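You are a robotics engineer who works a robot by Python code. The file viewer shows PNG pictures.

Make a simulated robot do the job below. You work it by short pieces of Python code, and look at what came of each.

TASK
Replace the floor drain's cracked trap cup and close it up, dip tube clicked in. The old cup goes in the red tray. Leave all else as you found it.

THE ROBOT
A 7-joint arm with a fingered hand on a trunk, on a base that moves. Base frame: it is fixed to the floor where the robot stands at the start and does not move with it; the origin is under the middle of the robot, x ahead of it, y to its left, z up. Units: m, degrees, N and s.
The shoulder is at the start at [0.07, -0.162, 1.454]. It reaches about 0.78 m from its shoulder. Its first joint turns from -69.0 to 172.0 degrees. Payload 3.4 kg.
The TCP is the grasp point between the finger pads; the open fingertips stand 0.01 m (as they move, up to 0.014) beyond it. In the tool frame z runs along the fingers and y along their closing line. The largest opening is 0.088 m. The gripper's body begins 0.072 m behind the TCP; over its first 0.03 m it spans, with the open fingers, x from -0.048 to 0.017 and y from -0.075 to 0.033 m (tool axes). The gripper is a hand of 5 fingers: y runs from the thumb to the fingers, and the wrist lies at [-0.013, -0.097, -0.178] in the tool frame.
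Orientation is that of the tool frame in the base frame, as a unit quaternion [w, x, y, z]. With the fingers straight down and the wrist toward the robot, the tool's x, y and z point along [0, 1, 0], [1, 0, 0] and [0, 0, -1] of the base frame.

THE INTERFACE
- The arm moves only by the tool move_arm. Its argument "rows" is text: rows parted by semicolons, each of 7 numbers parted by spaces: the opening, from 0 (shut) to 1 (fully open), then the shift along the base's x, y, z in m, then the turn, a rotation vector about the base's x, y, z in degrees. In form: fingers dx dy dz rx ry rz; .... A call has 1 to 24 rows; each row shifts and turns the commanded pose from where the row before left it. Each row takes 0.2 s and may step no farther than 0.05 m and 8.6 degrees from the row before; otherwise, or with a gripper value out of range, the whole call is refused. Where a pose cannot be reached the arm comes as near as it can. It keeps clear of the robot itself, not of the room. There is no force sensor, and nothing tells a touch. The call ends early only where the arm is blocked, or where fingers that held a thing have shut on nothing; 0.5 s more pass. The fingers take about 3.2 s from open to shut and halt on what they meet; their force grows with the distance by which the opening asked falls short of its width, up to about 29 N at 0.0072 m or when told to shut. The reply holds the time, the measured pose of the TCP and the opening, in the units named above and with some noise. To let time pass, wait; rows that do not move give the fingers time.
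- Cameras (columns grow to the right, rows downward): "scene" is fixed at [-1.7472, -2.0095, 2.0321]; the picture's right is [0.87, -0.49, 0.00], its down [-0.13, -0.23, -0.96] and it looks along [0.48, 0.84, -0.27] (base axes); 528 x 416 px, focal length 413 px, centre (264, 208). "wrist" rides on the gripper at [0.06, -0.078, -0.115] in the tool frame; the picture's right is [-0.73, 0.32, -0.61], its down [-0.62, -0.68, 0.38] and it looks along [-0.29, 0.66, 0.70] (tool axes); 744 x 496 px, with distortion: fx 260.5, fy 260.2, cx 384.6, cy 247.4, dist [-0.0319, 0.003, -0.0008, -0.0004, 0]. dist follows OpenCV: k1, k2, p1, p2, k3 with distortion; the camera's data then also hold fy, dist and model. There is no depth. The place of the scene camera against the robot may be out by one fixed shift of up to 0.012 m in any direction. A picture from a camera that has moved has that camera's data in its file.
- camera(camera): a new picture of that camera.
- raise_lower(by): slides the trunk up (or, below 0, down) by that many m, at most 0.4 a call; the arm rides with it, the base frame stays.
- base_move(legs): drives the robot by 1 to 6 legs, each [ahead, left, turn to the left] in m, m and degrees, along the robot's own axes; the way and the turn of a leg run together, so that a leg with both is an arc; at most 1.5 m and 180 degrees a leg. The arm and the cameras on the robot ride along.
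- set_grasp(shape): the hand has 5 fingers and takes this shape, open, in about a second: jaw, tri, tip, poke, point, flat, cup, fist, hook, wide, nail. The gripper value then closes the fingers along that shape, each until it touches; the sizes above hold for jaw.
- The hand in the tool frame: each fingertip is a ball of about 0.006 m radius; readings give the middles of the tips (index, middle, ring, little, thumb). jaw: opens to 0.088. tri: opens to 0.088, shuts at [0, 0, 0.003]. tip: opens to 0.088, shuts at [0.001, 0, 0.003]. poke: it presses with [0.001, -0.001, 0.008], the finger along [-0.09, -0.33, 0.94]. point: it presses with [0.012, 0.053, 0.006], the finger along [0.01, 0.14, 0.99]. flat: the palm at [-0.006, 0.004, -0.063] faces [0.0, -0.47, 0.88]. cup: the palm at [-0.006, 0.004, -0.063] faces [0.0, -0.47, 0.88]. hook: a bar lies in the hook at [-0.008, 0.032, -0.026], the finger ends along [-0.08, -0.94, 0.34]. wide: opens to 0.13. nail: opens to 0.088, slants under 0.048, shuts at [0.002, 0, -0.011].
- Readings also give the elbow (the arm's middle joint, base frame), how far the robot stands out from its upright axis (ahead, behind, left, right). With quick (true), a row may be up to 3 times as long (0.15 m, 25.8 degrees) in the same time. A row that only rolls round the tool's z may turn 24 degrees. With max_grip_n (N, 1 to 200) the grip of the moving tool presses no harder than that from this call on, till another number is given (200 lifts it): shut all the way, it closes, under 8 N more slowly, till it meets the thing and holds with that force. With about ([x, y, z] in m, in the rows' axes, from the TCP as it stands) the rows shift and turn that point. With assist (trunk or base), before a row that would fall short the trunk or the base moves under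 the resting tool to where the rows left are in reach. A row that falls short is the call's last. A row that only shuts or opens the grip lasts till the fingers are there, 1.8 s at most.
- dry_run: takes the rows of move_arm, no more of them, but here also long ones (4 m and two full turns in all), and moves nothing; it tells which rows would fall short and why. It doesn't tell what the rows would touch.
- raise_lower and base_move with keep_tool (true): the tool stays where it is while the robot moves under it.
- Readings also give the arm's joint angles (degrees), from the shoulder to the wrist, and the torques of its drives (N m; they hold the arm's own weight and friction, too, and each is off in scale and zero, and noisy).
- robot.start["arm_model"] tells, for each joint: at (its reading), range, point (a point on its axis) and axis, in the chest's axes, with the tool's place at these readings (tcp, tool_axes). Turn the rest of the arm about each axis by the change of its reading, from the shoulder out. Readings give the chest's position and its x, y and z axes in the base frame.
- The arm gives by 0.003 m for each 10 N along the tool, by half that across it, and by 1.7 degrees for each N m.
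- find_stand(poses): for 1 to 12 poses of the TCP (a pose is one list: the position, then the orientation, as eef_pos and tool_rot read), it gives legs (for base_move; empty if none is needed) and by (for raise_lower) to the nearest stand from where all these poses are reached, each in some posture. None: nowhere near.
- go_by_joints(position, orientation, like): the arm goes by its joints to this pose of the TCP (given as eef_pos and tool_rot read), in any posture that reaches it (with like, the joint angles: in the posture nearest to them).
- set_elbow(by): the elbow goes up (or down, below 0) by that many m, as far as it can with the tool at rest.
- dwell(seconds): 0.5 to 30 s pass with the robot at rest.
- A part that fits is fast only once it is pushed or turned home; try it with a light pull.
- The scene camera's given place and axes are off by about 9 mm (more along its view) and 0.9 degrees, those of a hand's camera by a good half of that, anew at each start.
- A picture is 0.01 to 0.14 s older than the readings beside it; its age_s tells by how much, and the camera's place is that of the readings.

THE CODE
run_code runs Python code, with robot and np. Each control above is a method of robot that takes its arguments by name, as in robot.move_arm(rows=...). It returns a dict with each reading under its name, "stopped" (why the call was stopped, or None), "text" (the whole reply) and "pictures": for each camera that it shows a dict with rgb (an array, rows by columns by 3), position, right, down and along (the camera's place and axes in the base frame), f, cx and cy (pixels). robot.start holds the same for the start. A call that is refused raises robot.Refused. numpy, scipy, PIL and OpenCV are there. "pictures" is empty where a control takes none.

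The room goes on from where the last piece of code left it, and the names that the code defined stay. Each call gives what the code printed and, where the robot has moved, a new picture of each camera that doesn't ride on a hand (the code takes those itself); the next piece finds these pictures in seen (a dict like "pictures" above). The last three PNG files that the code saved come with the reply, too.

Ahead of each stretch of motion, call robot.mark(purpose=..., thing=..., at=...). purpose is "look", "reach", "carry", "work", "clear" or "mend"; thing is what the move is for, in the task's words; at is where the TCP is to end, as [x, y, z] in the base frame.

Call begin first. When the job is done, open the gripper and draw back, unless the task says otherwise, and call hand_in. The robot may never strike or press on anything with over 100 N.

Request:
begin()

```text
The code runs in /workdir/runs/start0.
t: 0.0
eef_pos: [0.2318, 0.1432, 0.9857]
tool_rot: [0.001, 0.707, 0.707, 0.001]
finger_gap: 0.0877
shape: jaw
fingertips: [[0.0048, 0.0492, 0.0014], [-0.0098, 0.05, 0.0035], [-0.023, 0.0503, -0.0006], [-0.0355, 0.0477, -0.0166], [-0.0001, -0.0501, 0.001]]
joint angles: [-11.3, -5.7, -65.2, 97.3, -45.6, -80.3, 63.6]
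joint torques: [0.38, -5.86, -1.33, 4.6, -0.46, 0.22, 0.03]
elbow: [0.0215, -0.1037, 1.1513]
trunk travel left (down, up): [-0.94, 0.0]
robot x, y, heading: [-0.0017, -0.0009, 0.2]
stands out: [0.296, 0.261, 0.261, 0.261]
chest position: [-0.0006, 0.0007, 1.4587]
chest axes: [[1.0, 0.0, 0.0005], [0.0, 1.0, 0.0004], [-0.0005, -0.0004, 1.0]]
at 0 s; pictures: scene
```

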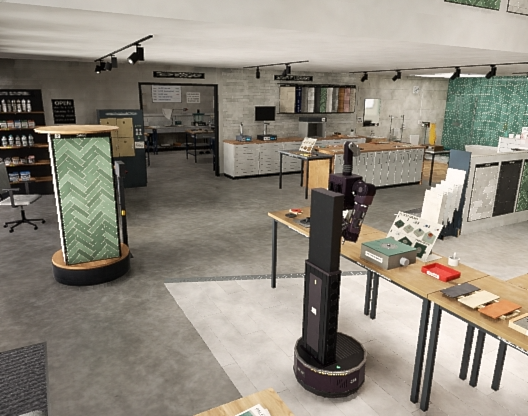

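```python
from PIL import Image
import cv2
print(robot.start.keys())
print(robot.start['arm_model'])
r=robot.camera(camera='wrist'); w0=r['pictures']['wrist']
print(r['text'])
print({k:v for k,v in w0.items() if k!='rgb'})
Image.fromarray(w0['rgb']).resize((1488,992),Image.LANCZOS).save('w0.png')
s=robot.camera(camera='scene')['pictures']['scene']
print({k:v for k,v in s.items() if k!='rgb'})
Image.fromarray(s['rgb'][150:350,300:528]).resize((1140,1000),Image.LANCZOS).save('s0.png')
```

```text
dict_keys(['stopped', 'text', 't', 'eef_pos', 'tool_rot', 'finger_gap', 'shape', 'fingertips', 'joint angles', 'joint torques', 'elbow', 'trunk travel left (down, up)', 'robot x, y, heading', 'stands out', 'chest position', 'chest axes', 'pictures', 'arm_model'])
{'at': [-11.27, -5.68, -65.22, 97.33, -45.65, -80.34, 63.63], 'range': [[-66.0, 170.0], [-23.0, 147.0], [-147.0, 147.0], [2.0, 144.0], [-164.0, 164.0], [-81.0, 81.0], [-172.0, 172.0]], 'point': [[0.0707, -0.0945, -0.004], [0.0707, -0.1611, -0.004], [0.0527, -0.152, -0.0944], [0.0227, -0.1049, -0.3053], [0.0563, -0.025, -0.322], [0.1362, 0.1319, -0.2989], [0.1693, 0.1319, -0.3428]], 'axis': [[0.0, -1.0, 0.0004], [-0.9806, 0.0001, 0.196], [-0.195, 0.0986, -0.9758], [0.8822, -0.4171, -0.2184], [0.45, 0.8835, 0.1301], [0.7159, -0.444, 0.5388], [0.6018, 0.0011, -0.7986]], 'slides': [False, False, False, False, False, False, False], 'tcp': [0.2331, 0.1447, -0.4767], 'tool_axes': [[-0.0009, 1.0, 0.0008], [1.0, 0.0009, 0.0], [0.0, 0.0008, -1.0]]}
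taken
{'position': array([0.1541, 0.2027, 1.0997]), 'right': array([ 0.3222, -0.7266,  0.6069]), 'down': array([-0.68  , -0.6237, -0.3856]), 'along': array([ 0.6586, -0.2885, -0.6949]), 'f': 260.5, 'cx': 384.6, 'cy': 247.4, 'fy': 260.2, 'dist': array([-0.0319,  0.003 , -0.0008, -0.0004,  0.    ]), 'model': 'radial', 'age_s': 0.023}
{'position': array([-1.7472, -2.0095,  2.0321]), 'right': array([ 0.8693, -0.4943,  0.    ]), 'down': array([-0.1318, -0.2319, -0.9638]), 'along': array([ 0.4764,  0.8378, -0.2667]), 'f': 413.0, 'cx': 264.0, 'cy': 208.0, 'age_s': 0.051}
at 0 s; pictures: w0.png, s0.png
```

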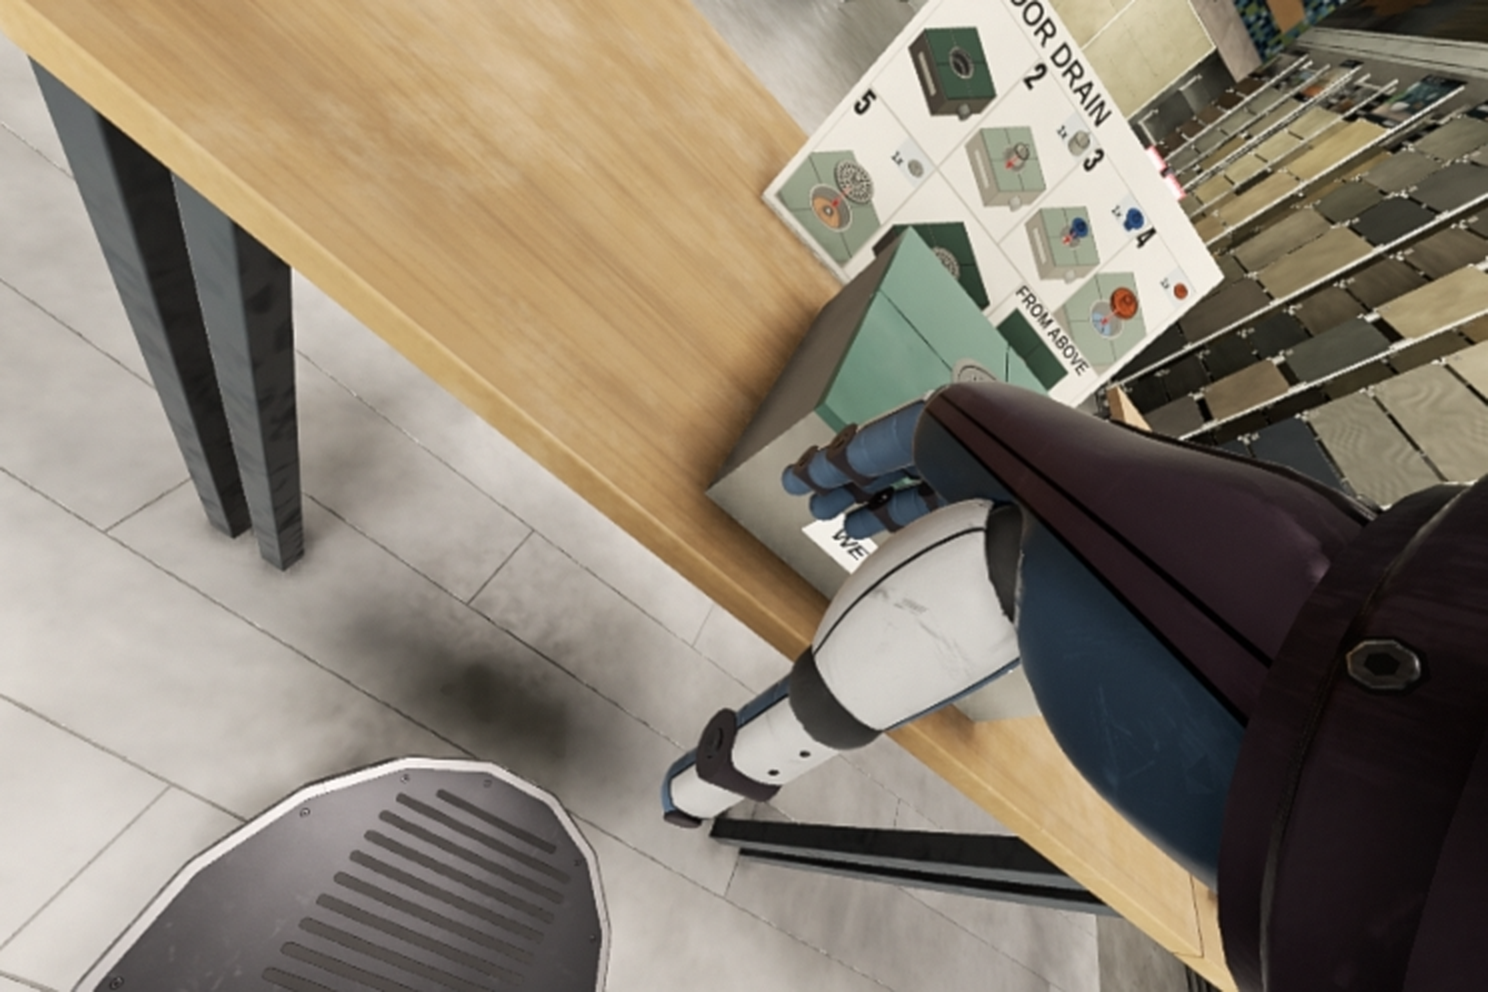

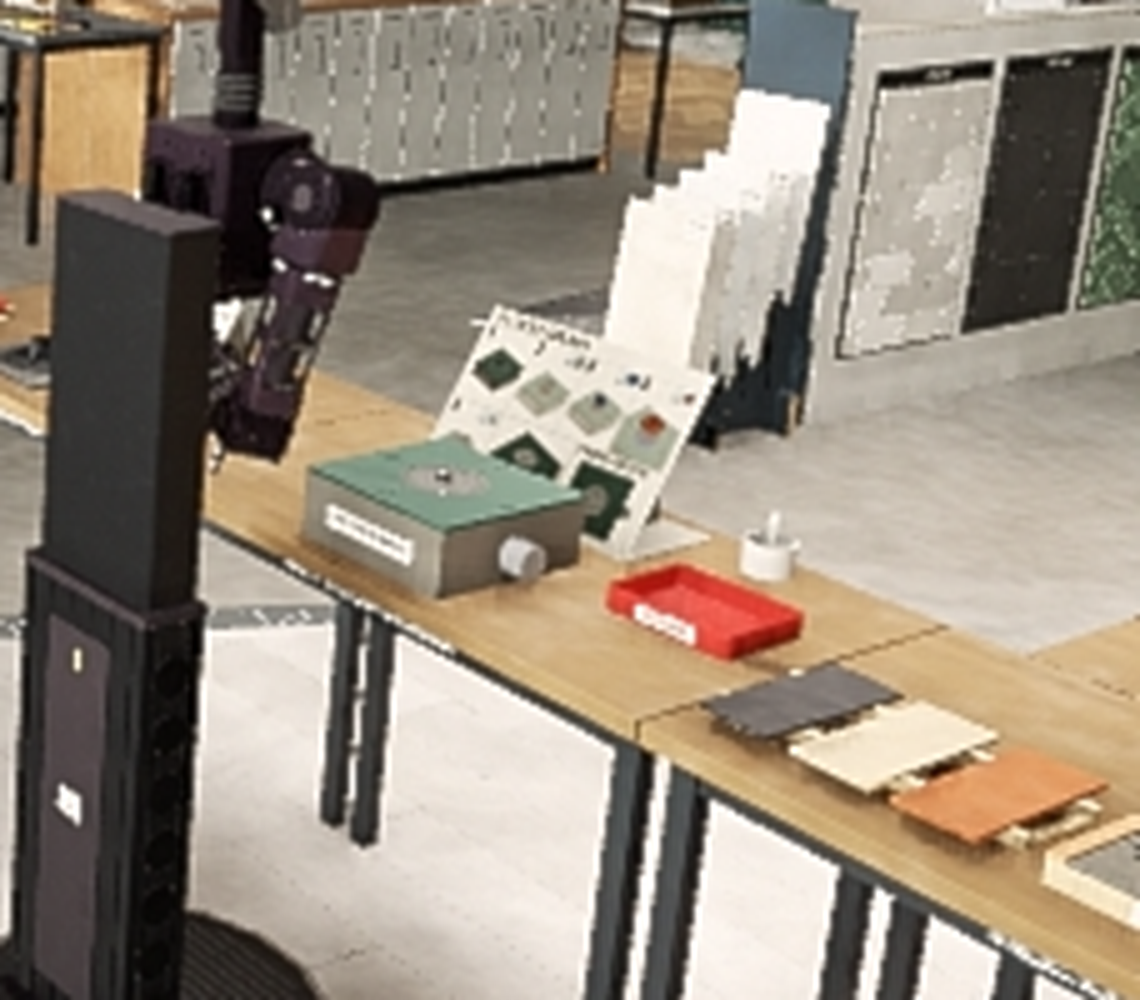

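```python
from scipy.spatial.transform import Rotation as Rot
def Kof(p): return np.array([[p['f'],0,p['cx']],[0,p.get('fy',p['f']),p['cy']],[0,0,1.]])
def Dof(p): return np.array(p.get('dist',np.zeros(5)),float)
def Rof(p): return np.array([p['right'],p['down'],p['along']]).T
def ray(p,u,v):
    n=cv2.undistortPoints(np.array([[[u,v]]],float),Kof(p),Dof(p))[0,0]
    d=Rof(p)@np.array([n[0],n[1],1.]); return np.array(p['position']),d/np.linalg.norm(d)
def onz(p,u,v,z):
    o,d=ray(p,u,v); return o+d*(z-o[2])/d[2]
def proj(p,X):
    X=np.atleast_2d(np.array(X,float)); c=(X-p['position'])@Rof(p)
    uv,_=cv2.projectPoints(c,np.zeros(3),np.zeros(3),Kof(p),Dof(p)); return uv[:,0]
def tri(obs):
    A=np.zeros((3,3));b=np.zeros(3)
    for p,u,v in obs:
        o,d=ray(p,u,v);M=np.eye(3)-np.outer(d,d);A+=M;b+=M@o
    X=np.linalg.solve(A,b)
    return X,[np.round(proj(p,X)[0]-[u,v],1) for p,u,v in obs]
def view(p,target,fov=40,size=900,up=(0,0,1),name=None):
    a=np.array(target,float)-p['position'];a/=np.linalg.norm(a)
    r=np.cross(a,up);r/=np.linalg.norm(r);d=np.cross(a,r)
    f=size/2/np.tan(np.radians(fov/2))
    uu,vv=np.meshgrid(np.arange(size),np.arange(size))
    D=a+((uu-size/2)/f)[...,None]*r+((vv-size/2)/f)[...,None]*d
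    uv=proj(p,p['position']+D.reshape(-1,3)).reshape(size,size,2).astype(np.float32)
    im=cv2.remap(p['rgb'],uv[...,0],uv[...,1],cv2.INTER_CUBIC)
    if name: Image.fromarray(im).save(name)
    return dict(rgb=im,position=p['position'],right=r,down=d,along=a,f=f,cx=size/2,cy=size/2)
def crop(p,u0,v0,u1,v1,k,name):
    Image.fromarray(p['rgb'][v0:v1,u0:u1]).resize(((u1-u0)*k,(v1-v0)*k),Image.BICUBIC).save(name)
def snap(cam='wrist',n=6):
    ps=[robot.camera(camera=cam)['pictures'][cam] for i in range(n)]
    p=dict(ps[-1]); p['rgb']=np.mean([q['rgb'].astype(float) for q in ps],0).round().astype(np.uint8)
    for k in ['position','right','down','along']: p[k]=np.mean([q[k] for q in ps],0)
    return p
w0=snap(); s0=snap('scene')
def sp(u,v): return (s0,300+(u+.5)/5-.5,150+(v+.5)/5-.5)
def wp(u,v,p): return (p,(u+.5)/2-.5,(v+.5)/2-.5)
print('top near-left',tri([sp(308,470),wp(818,407,w0)]))
print('top far-left',tri([sp(462,434),wp(910,226,w0)]))
print('bot near-left',tri([sp(302,541),wp(706,492,w0)]))
print('card TR',tri([sp(713,375),wp(1224,279,w0)]))
o,d=ray(w0,500,100)
view(w0,o+d,60,1200,name='a.png')
crop(s0,350,200,480,300,9,'b.png')
print(robot.camera(camera='scene').keys())
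```

```text
top near-left (array([0.32217336, 0.1497419 , 0.9648855 ]), [array([ 0.9, -1.4]), array([-11.3,   9.5])])
top far-left (array([0.61621546, 0.13558437, 0.96295758]), [array([-0. ,  0.1]), array([ 0.4, -0.5])])
bot near-left (array([0.33075582, 0.14906619, 0.85227306]), [array([ 2.1, -1.7]), array([-14.7,   9.1])])
card TR (array([ 0.80716852, -0.15263489,  1.10876775]), [array([0. , 0.2]), array([ 0.6, -0.5])])
dict_keys(['stopped', 'text', 'taken', 'pictures'])
at 0 s; pictures: a.png, b.png
```

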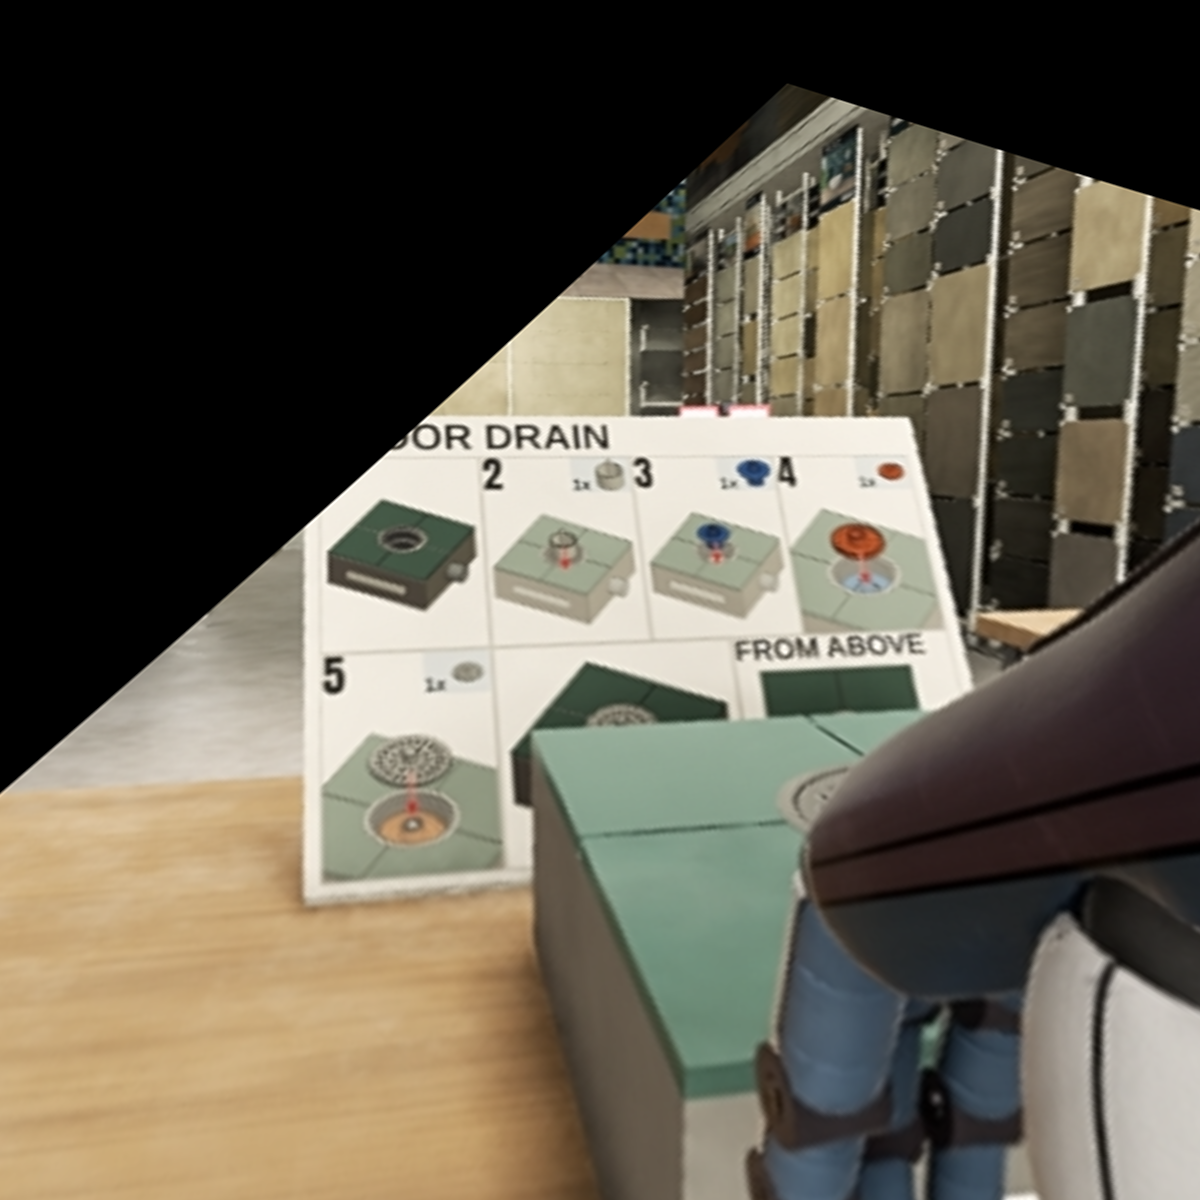

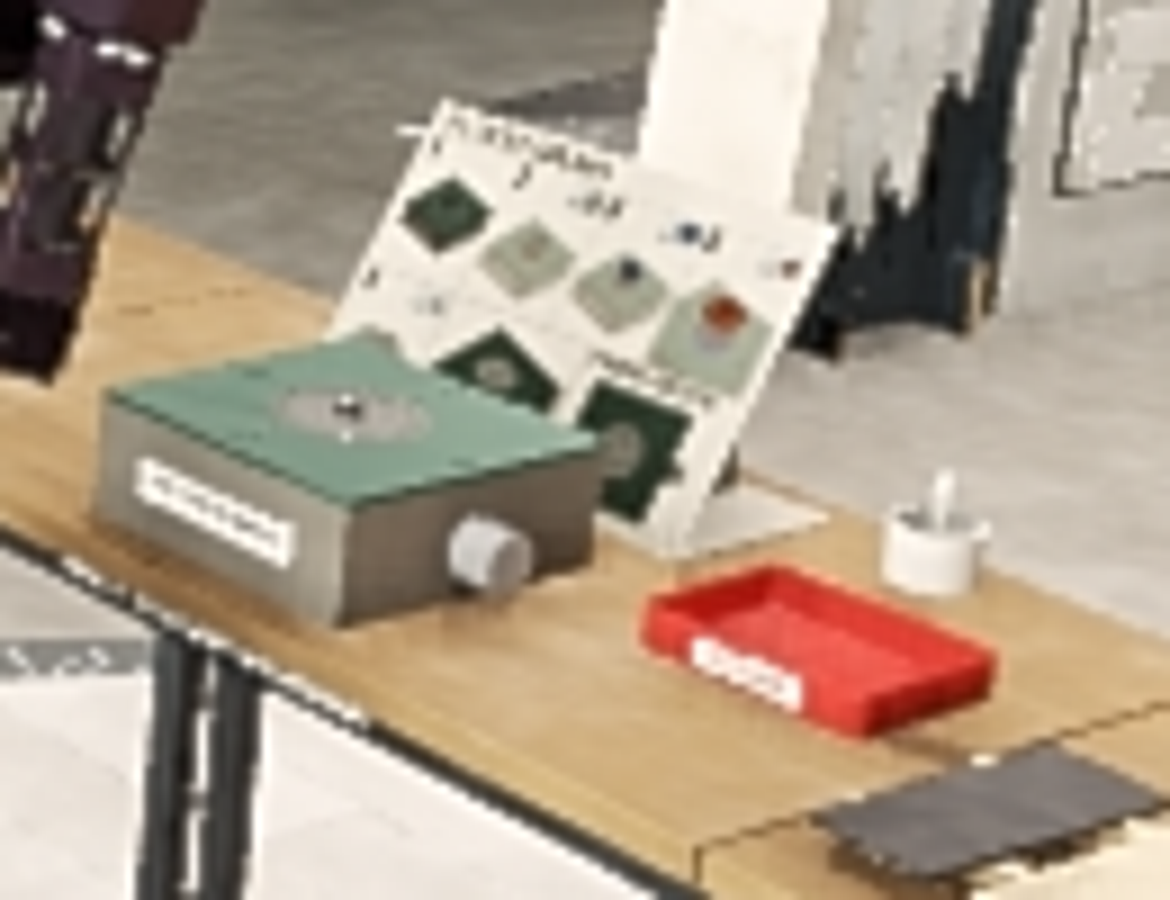

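```python
def sb(u,v): return (s0,350+(u+.5)/9-.5,200+(v+.5)/9-.5)
for n,(u,v),z in [('drain',(350,412),.963),('NL',(105,397),.963),('NR',(347,500),.963),('FR',(600,436),.963),('botNR',(340,625),.852),('botFR',(594,563),.852),('cup',(930,583),.852),('trayNL',(645,640),.852),('trayNR',(862,738),.852),('trayFR',(992,690),.852),('tableN',(697,848),.852),('tableF',(1160,650),.852),('card',(680,555),.852),('cardbase',(830,515),.852)]:
    print(n,onz(*sb(u,v),z).round(3))
for u,v in [(0,20),(290,235),(790,640),(1200,955),(700,0),(800,135)]:
    print(onz(*wp(u,v,w0),.852).round(3))
AM=robot.start['arm_model']
def fk(q,chest=np.array([0,0,1.4587])):
    R=np.eye(3);t=np.zeros(3);pts=[]
    for i in range(7):
        a=np.array(AM['axis'][i]);a=a/np.linalg.norm(a);p=np.array(AM['point'][i])
        pts.append(R@p+t+chest)
        Ri=Rot.from_rotvec(a*np.radians(q[i]-AM['at'][i])).as_matrix()
        t=R@(p-Ri@p)+t;R=R@Ri
    return R@np.array(AM['tcp'])+t+chest,R@np.array(AM['tool_axes']).T,np.array(pts)
print(robot.dry_run(rows="1 0.02 -0.02 0.08 0 0 0; 1 0.17 -0.12 0.03 0 0 0; 1 0.04 0 -0.12 0 0 0;1 0 0 -0.08 0 0 0")['text'])
o,d=ray(w0,545,125)
view(w0,o+d,25,1200,name='a.png');
o,d=ray(w0,425,100)
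view(w0,o+d,20,900,name='b.png');
```

```text
drain [0.448 0.009 0.963]
NL [0.299 0.133 0.963]
NR [ 0.304 -0.128  0.963]
FR [ 0.581 -0.129  0.963]
botNR [ 0.32  -0.117  0.852]
botFR [ 0.59  -0.13   0.852]
cup [ 0.79  -0.29   0.852]
trayNL [ 0.503 -0.254  0.852]
trayNR [ 0.5   -0.449  0.852]
trayFR [ 0.654 -0.444  0.852]
tableN [ 0.255 -0.507  0.852]
tableF [ 0.83  -0.461  0.852]
card [ 0.663 -0.153  0.852]
cardbase [ 0.842 -0.156  0.852]
[0.311 0.489 0.852]
[0.316 0.37  0.852]
[0.307 0.047 0.852]
[ 0.299 -0.501  0.852]
[0.943 0.462 0.852]
[0.891 0.27  0.852]
would fall short: row 1, 2 (row 1: the arm would meet the robot's body; short by 0.061 m and 0.0 degrees; another posture of the arm reaches the last pose; with assist the robot looks for a place from which the rows are in reach)
fingertips at the last pose, as now bent (base frame): [[0.512, 0.009, 0.892], [0.513, -0.005, 0.891], [0.513, -0.019, 0.894], [0.511, -0.032, 0.91], [0.413, 0.004, 0.893]]
at 0 s; pictures: scene, a.png, b.png
```

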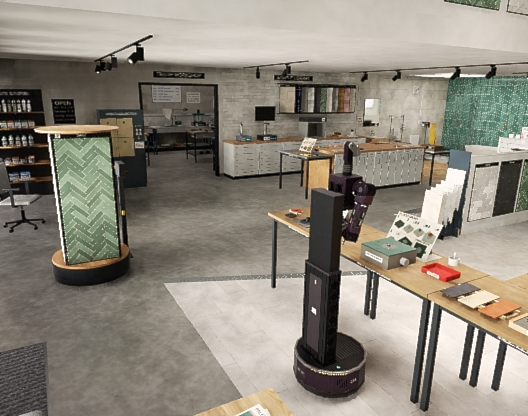

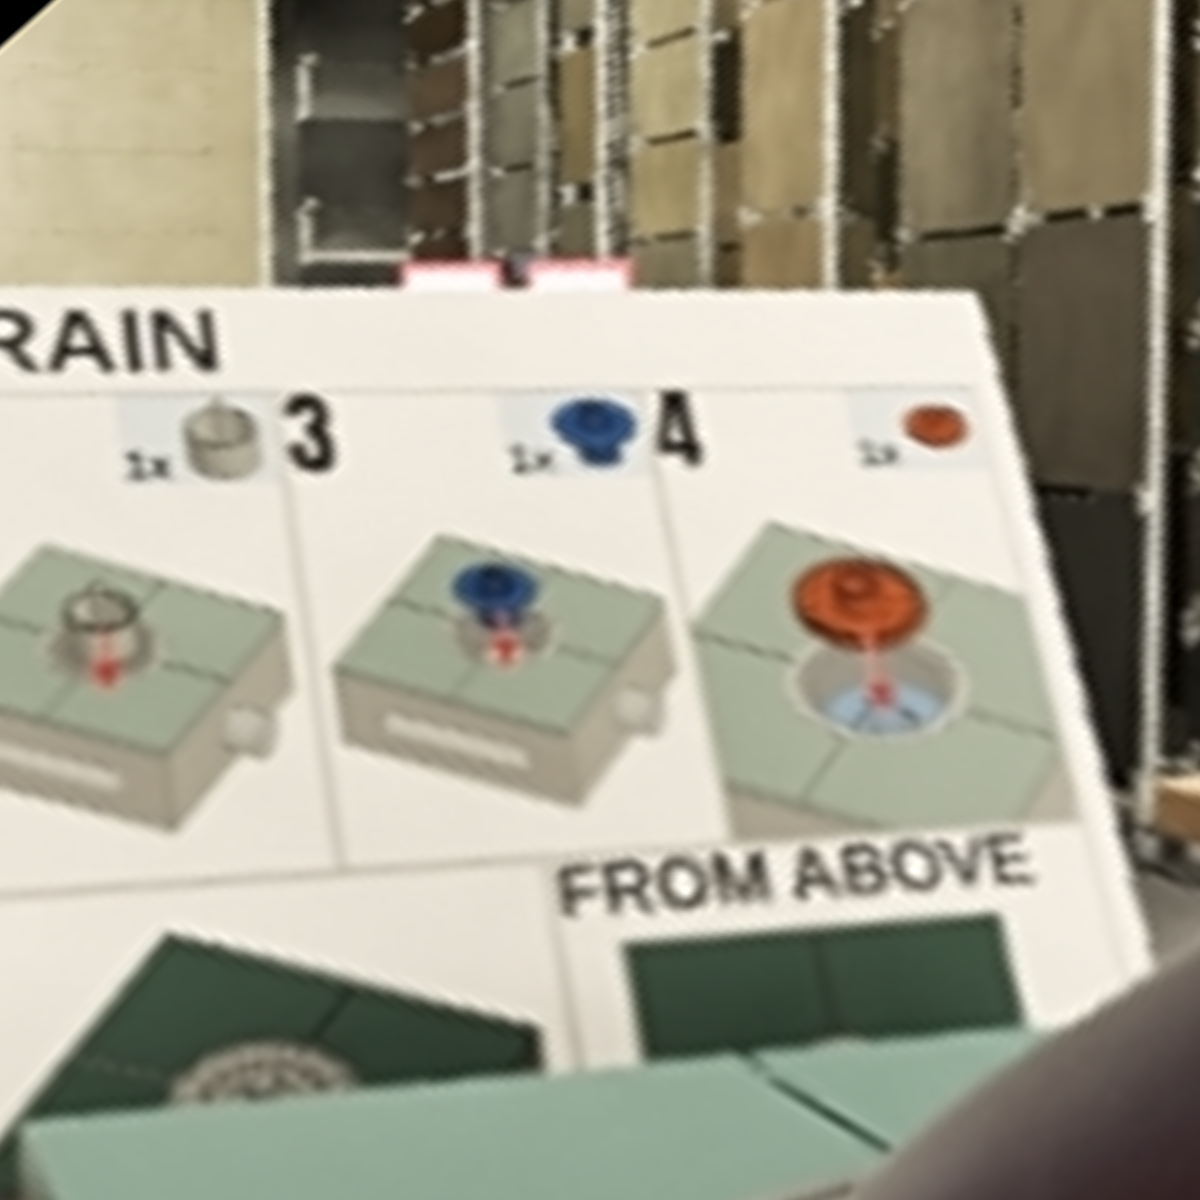

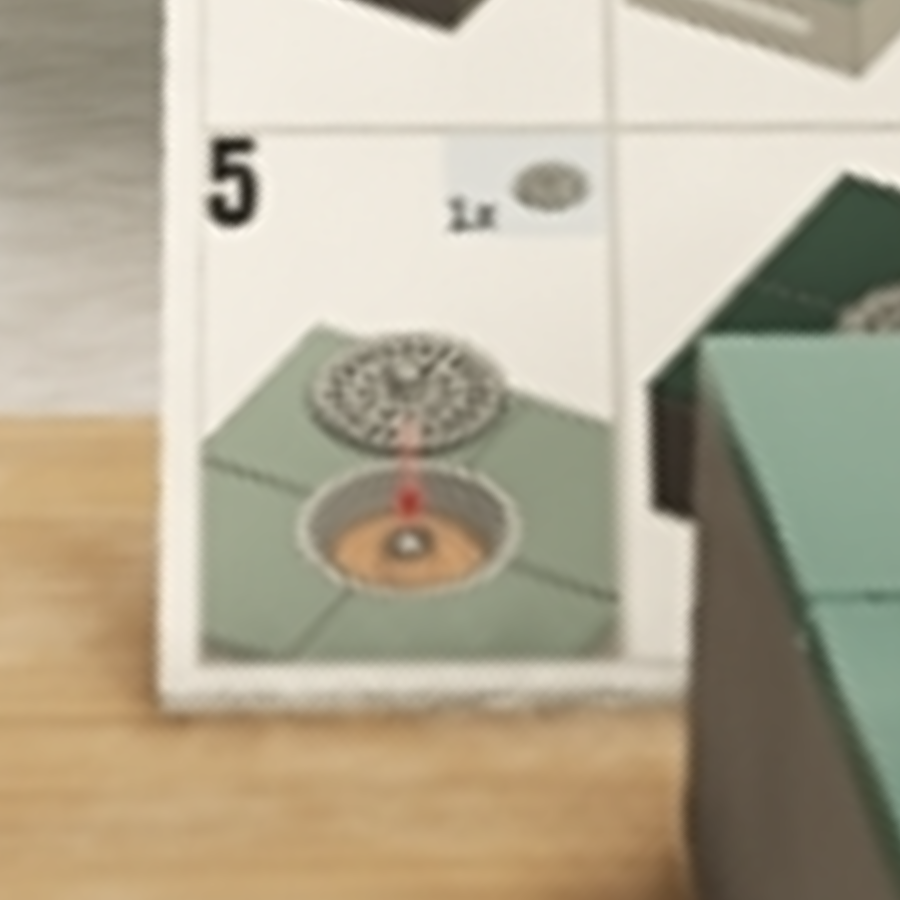

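```python
from scipy.optimize import least_squares
R0=np.array([[0,1,0],[1,0,0],[0,0,-1.]]).T
def Ryaw(a,tilt=0): return Rot.from_euler('z',a,degrees=True).as_matrix()@Rot.from_euler('y',-tilt,degrees=True).as_matrix()@R0
def quat(R):
    q=Rot.from_matrix(R).as_quat(); return [float(q[3]),float(q[0]),float(q[1]),float(q[2])]
def q2R(q): return Rot.from_quat([q[1],q[2],q[3],q[0]]).as_matrix()
rng=np.array(AM['range'])
def ik(P,R,chest,q0=None):
    q0=np.array([20,10,-30,80,-20,-50,30.]) if q0 is None else np.array(q0,float)
    def f(q):
        p,Rr,_=fk(q,chest)
        m=np.maximum(0,15-np.minimum(q-rng[:,0],rng[:,1]-q))
        return np.r_[(p-P)*1000,np.degrees(Rot.from_matrix(Rr@R.T).as_rotvec())*5,0.02*m,0.001*(q-q0)]
    s=least_squares(f,np.clip(q0,rng[:,0]+.1,rng[:,1]-.1),bounds=(rng[:,0],rng[:,1]),max_nfev=60)
    return s.x.round(0),round(np.linalg.norm(s.fun[:6]),1)
for ch in [(0,0,1.4587),(0,0,1.33),(0.1,-0.05,1.33),(0.12,0,1.36)]:
    print(ch)
    for P,y in [((.46,.01,1.1),0),((.46,.01,1.1),25),((.46,.01,.92),0),((.46,.01,.92),25),((.58,-.35,.93),0),((.8,-.29,.93),-10),((.4,-.3,.88),0),((.42,.26,.88),45)]:
        print('  ',P,y,*ik(np.array(P),Ryaw(y),np.array(ch)))
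print(robot.find_stand(poses=[list(P)+quat(Ryaw(y)) for P,y in [((.46,.01,1.1),15),((.46,.01,.92),15),((.58,-.35,.93),0),((.8,-.29,.93),-10),((.8,-.29,1.08),-10)]])['text'])
for rows in ["1 0.03 -0.03 0.01 0 0 0; 1 0.03 -0.03 0.04 0 0 0; 1 0.1 -0.06 0.06 0 0 10","1 0.03 0 0.01 0 0 0; 1 0.04 -0.02 0.04 0 0 0; 1 0.1 -0.06 0.06 0 0 10"]:
    print(robot.dry_run(rows=rows)['text'])
```

```text
(0, 0, 1.4587)
   (0.46, 0.01, 1.1) 0 [  5. -23. -14. 110. -27. -81.   4.] 1.6
   (0.46, 0.01, 1.1) 25 [ 34.  23. -56. 111.  20. -78.  38.] 0.0
   (0.46, 0.01, 0.92) 0 [ 13.   3. -42.  75. -16. -56.  49.] 0.0
   (0.46, 0.01, 0.92) 25 [ 15.   9. -41.  76.   6. -46.  16.] 0.0
   (0.58, -0.35, 0.93) 0 [ 45.  22. -16.  12.  63. -26. -45.] 2.3
   (0.8, -0.29, 0.93) -10 [ 54.  11. -21.  12.  18. -20.   9.] 150.4
   (0.4, -0.3, 0.88) 0 [  0.  42. -33.  76.  17. -24.  36.] 0.0
   (0.42, 0.26, 0.88) 45 [ 36. -23. -90.  25.  16. -22.  40.] 29.9
(0, 0, 1.33)
   (0.46, 0.01, 1.1) 0 [  5. -23. -19. 122. -29. -81.   3.] 83.0
   (0.46, 0.01, 1.1) 25 [ 87.  32. -97. 121.  48. -70.  73.] 0.0
   (0.46, 0.01, 0.92) 0 [  5. -12. -20. 102. -21. -76.  17.] 0.0
   (0.46, 0.01, 0.92) 25 [ 23.  18. -48. 103.  13. -71.  27.] 0.0
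   (0.58, -0.35, 0.93) 0 [ 29.  33. -10.  67.  37. -58.  -6.] 0.0
   (0.8, -0.29, 0.93) -10 [ 64.  12. -20.  12.  20. -31.   5.] 97.9
   (0.4, -0.3, 0.88) 0 [-12.  46. -10. 107.  26. -49.  26.] 0.0
   (0.42, 0.26, 0.88) 45 [ 45. -14. -86.  60.  21. -50.  41.] 0.0
(0.1, -0.05, 1.33)
   (0.46, 0.01, 1.1) 0 [-18. -23. -41. 136. -45. -81.   9.] 79.0
   (0.46, 0.01, 1.1) 25 [ 107.   13. -117.  136.   46.  -71.  112.] 0.0
   (0.46, 0.01, 0.92) 0 [-12. -16. -33. 113. -35. -76.  23.] 0.0
   (0.46, 0.01, 0.92) 25 [ -6.  -5. -33. 116. -11. -77.   4.] 0.0
   (0.58, -0.35, 0.93) 0 [  7.  43. -12. 100.  32. -61.  18.] 0.0
   (0.8, -0.29, 0.93) -10 [ 63.  10. -35.  12.  31. -36.  10.] 6.0
   (0.4, -0.3, 0.88) 0 [-24.  61. -27. 125.  -1. -49.  65.] 0.0
   (0.42, 0.26, 0.88) 45 [ 34. -21. -88.  65.   6. -60.  49.] 0.0
(0.12, 0, 1.36)
   (0.46, 0.01, 1.1) 0 [-23. -23. -35. 142. -41. -81.   1.] 55.0
   (0.46, 0.01, 1.1) 25 [ 103.   20. -125.  144.   34.  -74.  114.] 0.0
   (0.46, 0.01, 0.92) 0 [-18. -10. -27. 117. -29. -69.  20.] 0.0
   (0.46, 0.01, 0.92) 25 [ -3.  16. -42. 119.  -4. -71.  22.] 0.0
   (0.58, -0.35, 0.93) 0 [  1.  44.  -6.  94.  39. -53.   8.] 0.0
   (0.8, -0.29, 0.93) -10 [ 59.  13. -12.  12.  20. -33.  -2.] 8.5
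   (0.4, -0.3, 0.88) 0 [-36.  59. -15. 116.  -0. -35.  60.] 0.0
   (0.42, 0.26, 0.88) 45 [ 15. -13. -71.  76.  -9. -60.  31.] 0.0
legs: [[0.15, -0.15, 0.0], [0.0, 0.0, 15.0]]
by: -0.2
would fall short: row 3 (row 3: the arm would meet the robot's body; short by 0.083 m and 6.0 degrees; another posture of the arm reaches the last pose; with assist the robot looks for a place from which the rows are in reach)
fingertips at the last pose, as now bent (base frame): [[0.44, 0.038, 1.092], [0.443, 0.024, 1.091], [0.446, 0.01, 1.094], [0.446, -0.003, 1.11], [0.343, 0.016, 1.093]]
would fall short: row 2, 3 (row 2: the arm would meet the robot's body; short by 0.055 m and 0.0 degrees; another posture of the arm reaches the last pose; with assist the robot looks for a place from which the rows are in reach)
fingertips at the last pose, as now bent (base frame): [[0.45, 0.078, 1.092], [0.453, 0.064, 1.091], [0.456, 0.05, 1.094], [0.456, 0.037, 1.11], [0.353, 0.056, 1.093]]
at 0 s; pictures: scene
```

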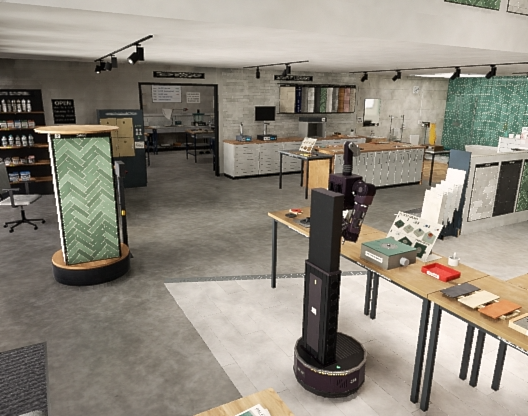

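```python
from scipy.spatial.transform import Slerp
ST=dict(P=np.array(robot.start['eef_pos']),R=q2R(robot.start['tool_rot']),g=1.0,last=robot.start)
def mkrows(wps,step=0.035,ang=7.0,smooth=True,P=None,R=None,g=None):
    # wps: list of (pos, R or None, grip or None); returns rows along a rounded polyline
    Ps=[ST['P'] if P is None else np.array(P)];Rs=[ST['R'] if R is None else R];gs=[ST['g'] if g is None else g]
    for p,r,gg in wps:
        Ps.append(np.array(p,float));Rs.append(Rs[-1] if r is None else r);gs.append(gs[-1] if gg is None else gg)
    L=[0]
    for i in range(1,len(Ps)):
        L.append(L[-1]+max(np.linalg.norm(Ps[i]-Ps[i-1])/step,np.degrees(Rot.from_matrix(Rs[i]@Rs[i-1].T).magnitude())/ang,1e-3))
    n=max(1,int(np.ceil(L[-1]-1e-6)));s=np.linspace(0,L[-1],n+1);s[-1]=L[-1]
    Pi=np.array([np.interp(s,L,np.array(Ps)[:,k]) for k in range(3)]).T
    Ri=Slerp(L,Rot.from_matrix(np.array(Rs)))(s);gi=np.interp(s,L,gs)
    rows=[]
    for i in range(1,n+1):
        d=Pi[i]-Pi[i-1];rv=np.degrees((Ri[i]*Ri[i-1].inv()).as_rotvec())
        rows.append("%.4f %.5f %.5f %.5f %.3f %.3f %.3f"%(gi[i],*d,*rv))
    return rows,Ps[-1],Rs[-1],gs[-1]
def dry(wps,**k):
    rows,*_=mkrows(wps,**k); t=robot.dry_run(rows=';'.join(rows[:24]))['text']; print(len(rows),t.split('\n')[0]); return t
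def show(r):
    R=q2R(r['tool_rot']);e=np.degrees(Rot.from_matrix(R@ST['R'].T).as_rotvec())
    print('t',r['t'],'stop',r['stopped'],'pos',r['eef_pos'],'err mm',((np.array(r['eef_pos'])-ST['P'])*1000).round(1),'rot err',e.round(1),'gap',r['finger_gap'],'\n q',r['joint angles'],'tau',r['joint torques'])
def go(wps,step=0.035,ang=7.0,**k):
    rows,P,R,g=mkrows(wps,step,ang)
    for i in range(0,len(rows),24):
        r=robot.move_arm(rows=';'.join(rows[i:i+24]),**k)
        if r['stopped']: break
    ST.update(P=P,R=R,g=g,last=r); show(r)
    if r['stopped']:
        print(r['text']); ST.update(P=np.array(r['eef_pos']),R=q2R(r['tool_rot']))
    return r
for y1,y2 in [(15,30),(25,40),(30,45),(10,45)]:
    dry([((.26,.09,1.02),Ryaw(y1),None),((.40,-.0,1.08),Ryaw(y2),None)])
    dry([((.26,.12,1.01),Ryaw(y1),None),((.40,.02,1.05),Ryaw(y2),None),((.45,.0,1.08),Ryaw(y2),None)])
```

```text
8 would fall short: row 7, 8 (row 7: the arm would meet the robot's body; short by 0.007 m and 1.0 degrees; another posture of the arm reaches the last pose; with assist the robot looks for a place from which the rows are in reach)
9 every row is in reach
9 every row is in reach
11 every row is in reach
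10 every row is in reach
12 every row is in reach
8 every row is in reach
9 every row is in reach
at 0 s; pictures: scene
```

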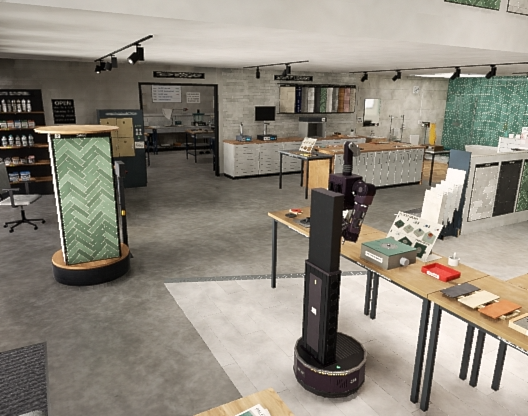

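```python
robot.mark(purpose='reach',thing='drain grate',at=[0.46,0.01,0.98])
r=go([((.255,.10,1.02),Ryaw(18),None),((.41,.0,1.07),Ryaw(40),0.7)])
w1=snap()
def big(p,name,k=2): Image.fromarray(p['rgb']).resize((744*k,496*k),Image.BICUBIC).save(name)
big(w1,'a.png')
view(w1,(.46,.01,.965),50,1000,name='b.png');
```

```text
t 3.0 stop None pos [0.4116, 0.0, 1.0677] err mm [ 1.6  0.  -2.3] rot err [0.2 0.1 0.2] gap 0.0625 
 q [16.4, 21.9, -42.9, 114.3, 22.3, -73.0, 10.4] tau [6.45, 0.59, 2.32, 4.16, -0.11, 0.55, 0.0]
at 3 s; pictures: scene, a.png, b.png
```

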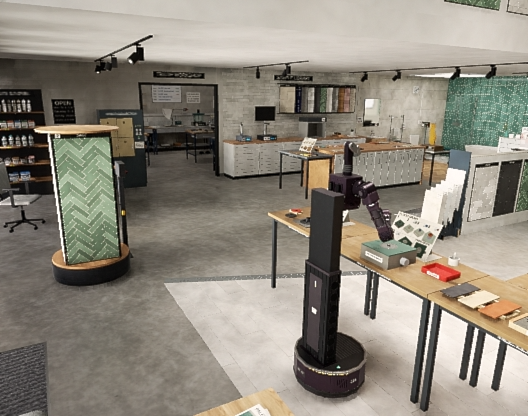

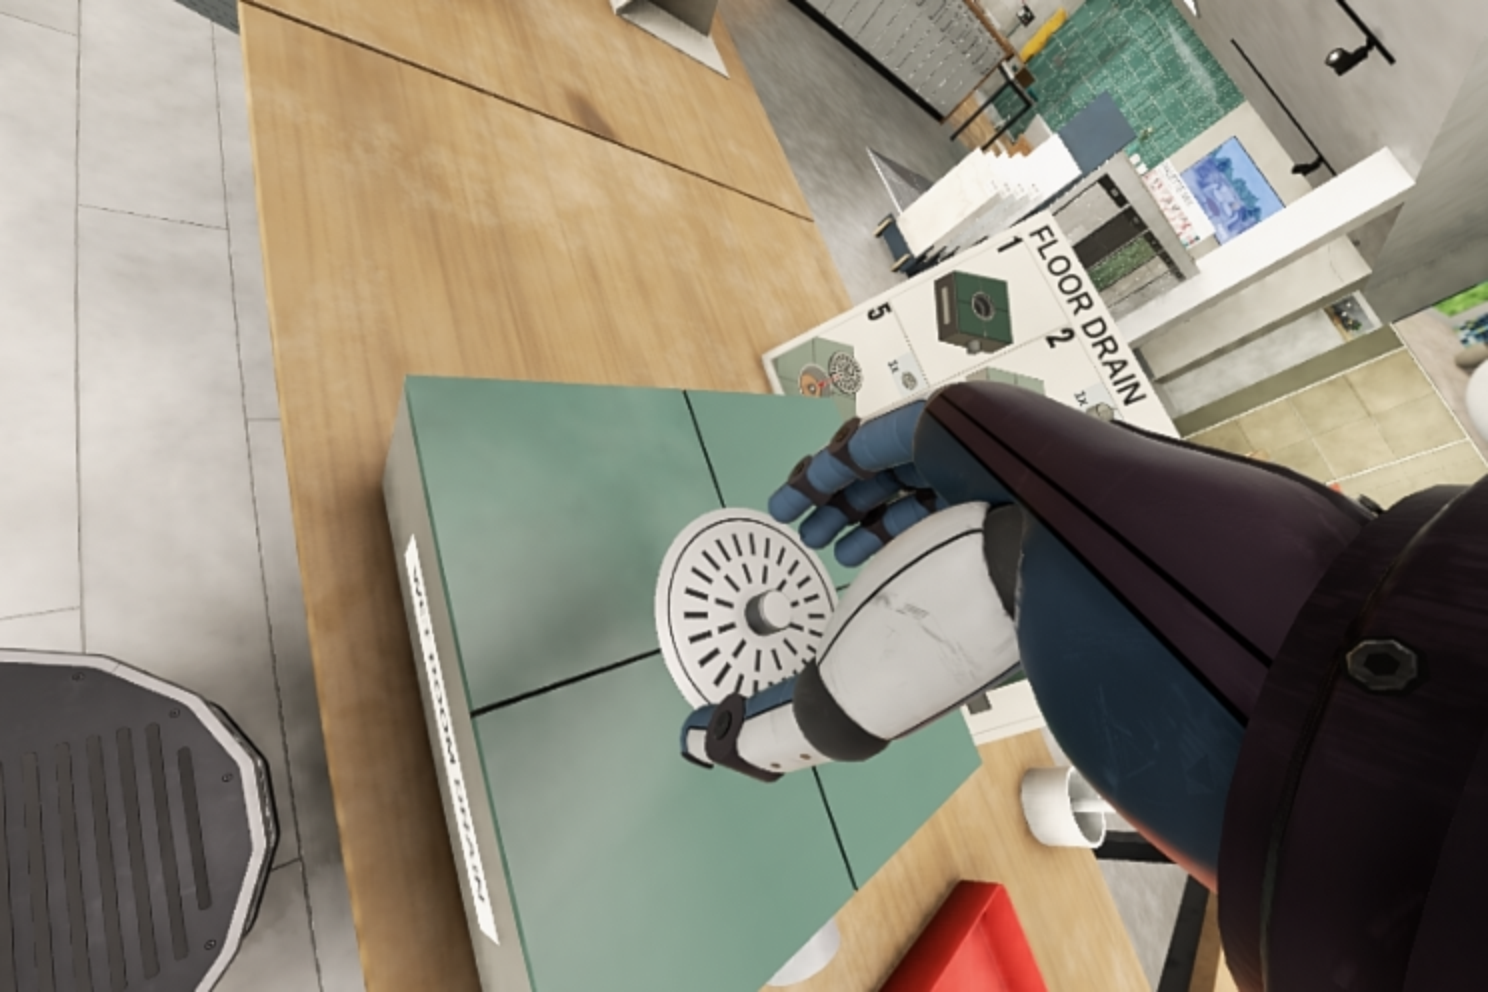

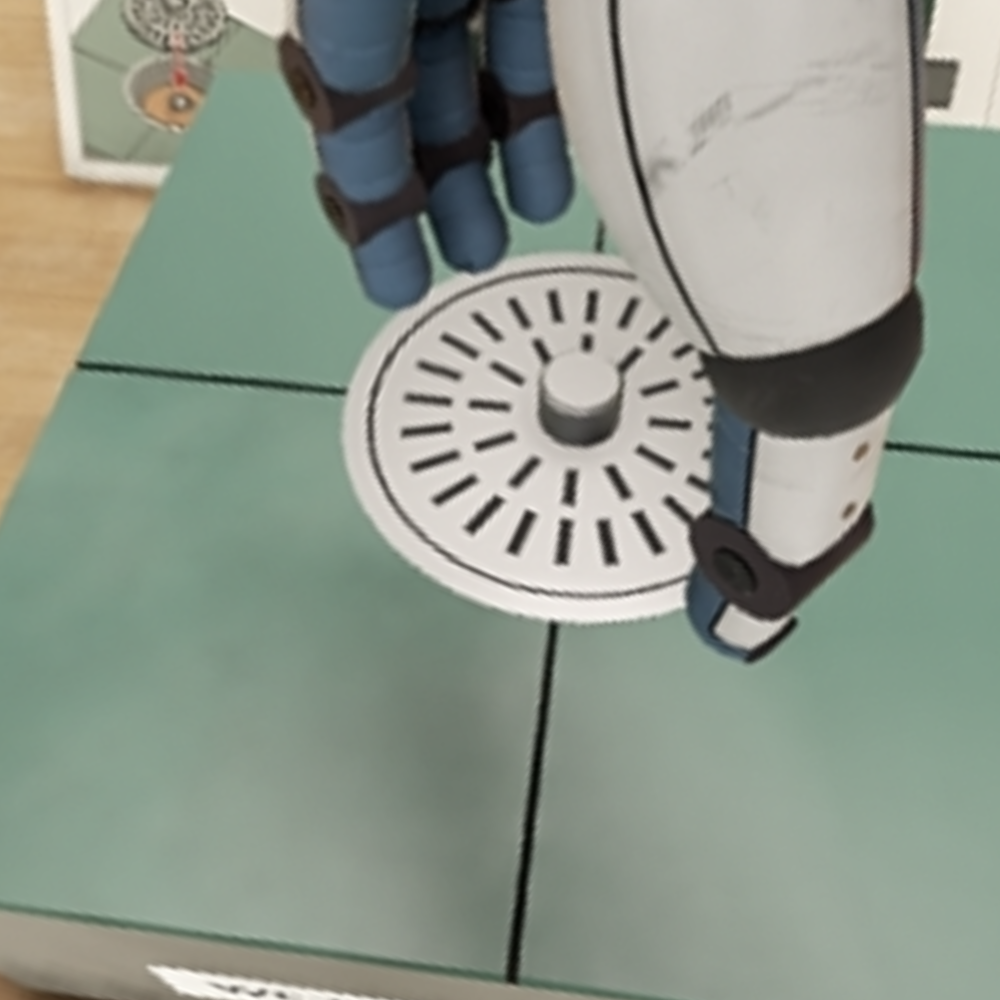

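```python
w1['r']=r; w0['r']=robot.start
from PIL import ImageDraw
def tiles(items,name,h=14,k=10,cols=4):
    # items: (p,u,v) -> zoom tiles with cross
    n=len(items);W=2*h*k;im=Image.new('RGB',(W*min(n,cols),W*((n-1)//cols+1)))
    for i,(p,u,v) in enumerate(items):
        g=(np.arange(W)-W/2)/k;uu,vv=np.meshgrid(g+u,g+v)
        t=Image.fromarray(cv2.remap(p['rgb'],uu.astype(np.float32),vv.astype(np.float32),cv2.INTER_CUBIC));d=ImageDraw.Draw(t)
        d.line([W/2-6,W/2,W/2+6,W/2],fill='red');d.line([W/2,W/2-6,W/2,W/2+6],fill='red');d.text((3,3),"%d: %.1f %.1f"%(i,u,v),fill='yellow')
        im.paste(t,(W*(i%cols),W*(i//cols)))
    im.save(name)
pairs={'NL':[wp(818,407,w0),wp(406,375,w1)],'botNL':[wp(706,492,w0),wp(383,483,w1)],'jointL':[wp(880,289,w0),wp(685,391,w1)],'cardBL':[wp(762,195,w0),wp(762,356,w1)],'label':[wp(802,528,w0),wp(404,552,w1)],'five':[wp(865,102,w0),wp(880,312,w1)]}
for k,v in pairs.items(): print(k,tri(v))
tiles(sum(pairs.values(),[]),'a.png')
def tips(p):
    r=p['r'];return np.array(r['eef_pos'])+np.array(r['fingertips'])@q2R(r['tool_rot']).T
def over(p,box,k,name,pts=(),circles=(),tip=False):
    u0,v0,u1,v1=box
    im=Image.fromarray(p['rgb'][v0:v1,u0:u1]).resize(((u1-u0)*k,(v1-v0)*k),Image.BICUBIC);d=ImageDraw.Draw(im)
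    T=lambda uv:(uv-[u0,v0]+.5)*k-.5
    for X in pts:
        x,y=T(proj(p,X))[0];d.line([x-5,y,x+5,y],fill='red');d.line([x,y-5,x,y+5],fill='red')
    for c in circles:
        a=np.linspace(0,2*np.pi,73);X=np.c_[c[0]+c[3]*np.cos(a),c[1]+c[3]*np.sin(a),c[2]+0*a]
        for x,y in T(proj(p,X)): d.ellipse([x-1,y-1,x+1,y+1],fill=c[4] if len(c)>4 else 'red')
    if tip:
        for X in tips(p):
            x,y=T(proj(p,X))[0];rr=k*p['f']*.006/((X-p['position'])@p['along']);d.ellipse([x-rr,y-rr,x+rr,y+rr],outline='yellow')
    im.save(name)
over(w1,(300,200,470,400),6,'b.png',tip=True)
over(w0,(300,200,470,430),5,'c.png',tip=True)
print(r['fingertips'])
```

```text
NL (array([0.35830968, 0.13918729, 0.9541279 ]), [array([0., 0.]), array([-0., -0.])])
botNL (array([0.35782866, 0.13714623, 0.84699901]), [array([0.1, 1.5]), array([ 1.1, -1.3])])
jointL (array([0.50111774, 0.13416535, 0.95541415]), [array([-0.2,  1. ]), array([ 0.5, -0.9])])
cardBL (array([0.70920459, 0.24727716, 0.84519924]), [array([-0.1,  0.6]), array([ 0.3, -0.5])])
label (array([0.35539895, 0.08338225, 0.8826744 ]), [array([0.1, 1. ]), array([ 0.9, -1. ])])
five (array([0.77293658, 0.22993168, 0.95663341]), [array([-0.1,  0.6]), array([ 0.3, -0.5])])
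[[0.0051, 0.0362, 0.0031], [-0.0092, 0.0368, 0.0026], [-0.0231, 0.0375, 0.0002], [-0.036, 0.0386, -0.0121], [-0.0008, -0.0378, 0.0031]]
at 3 s; pictures: a.png, b.png, c.png
```

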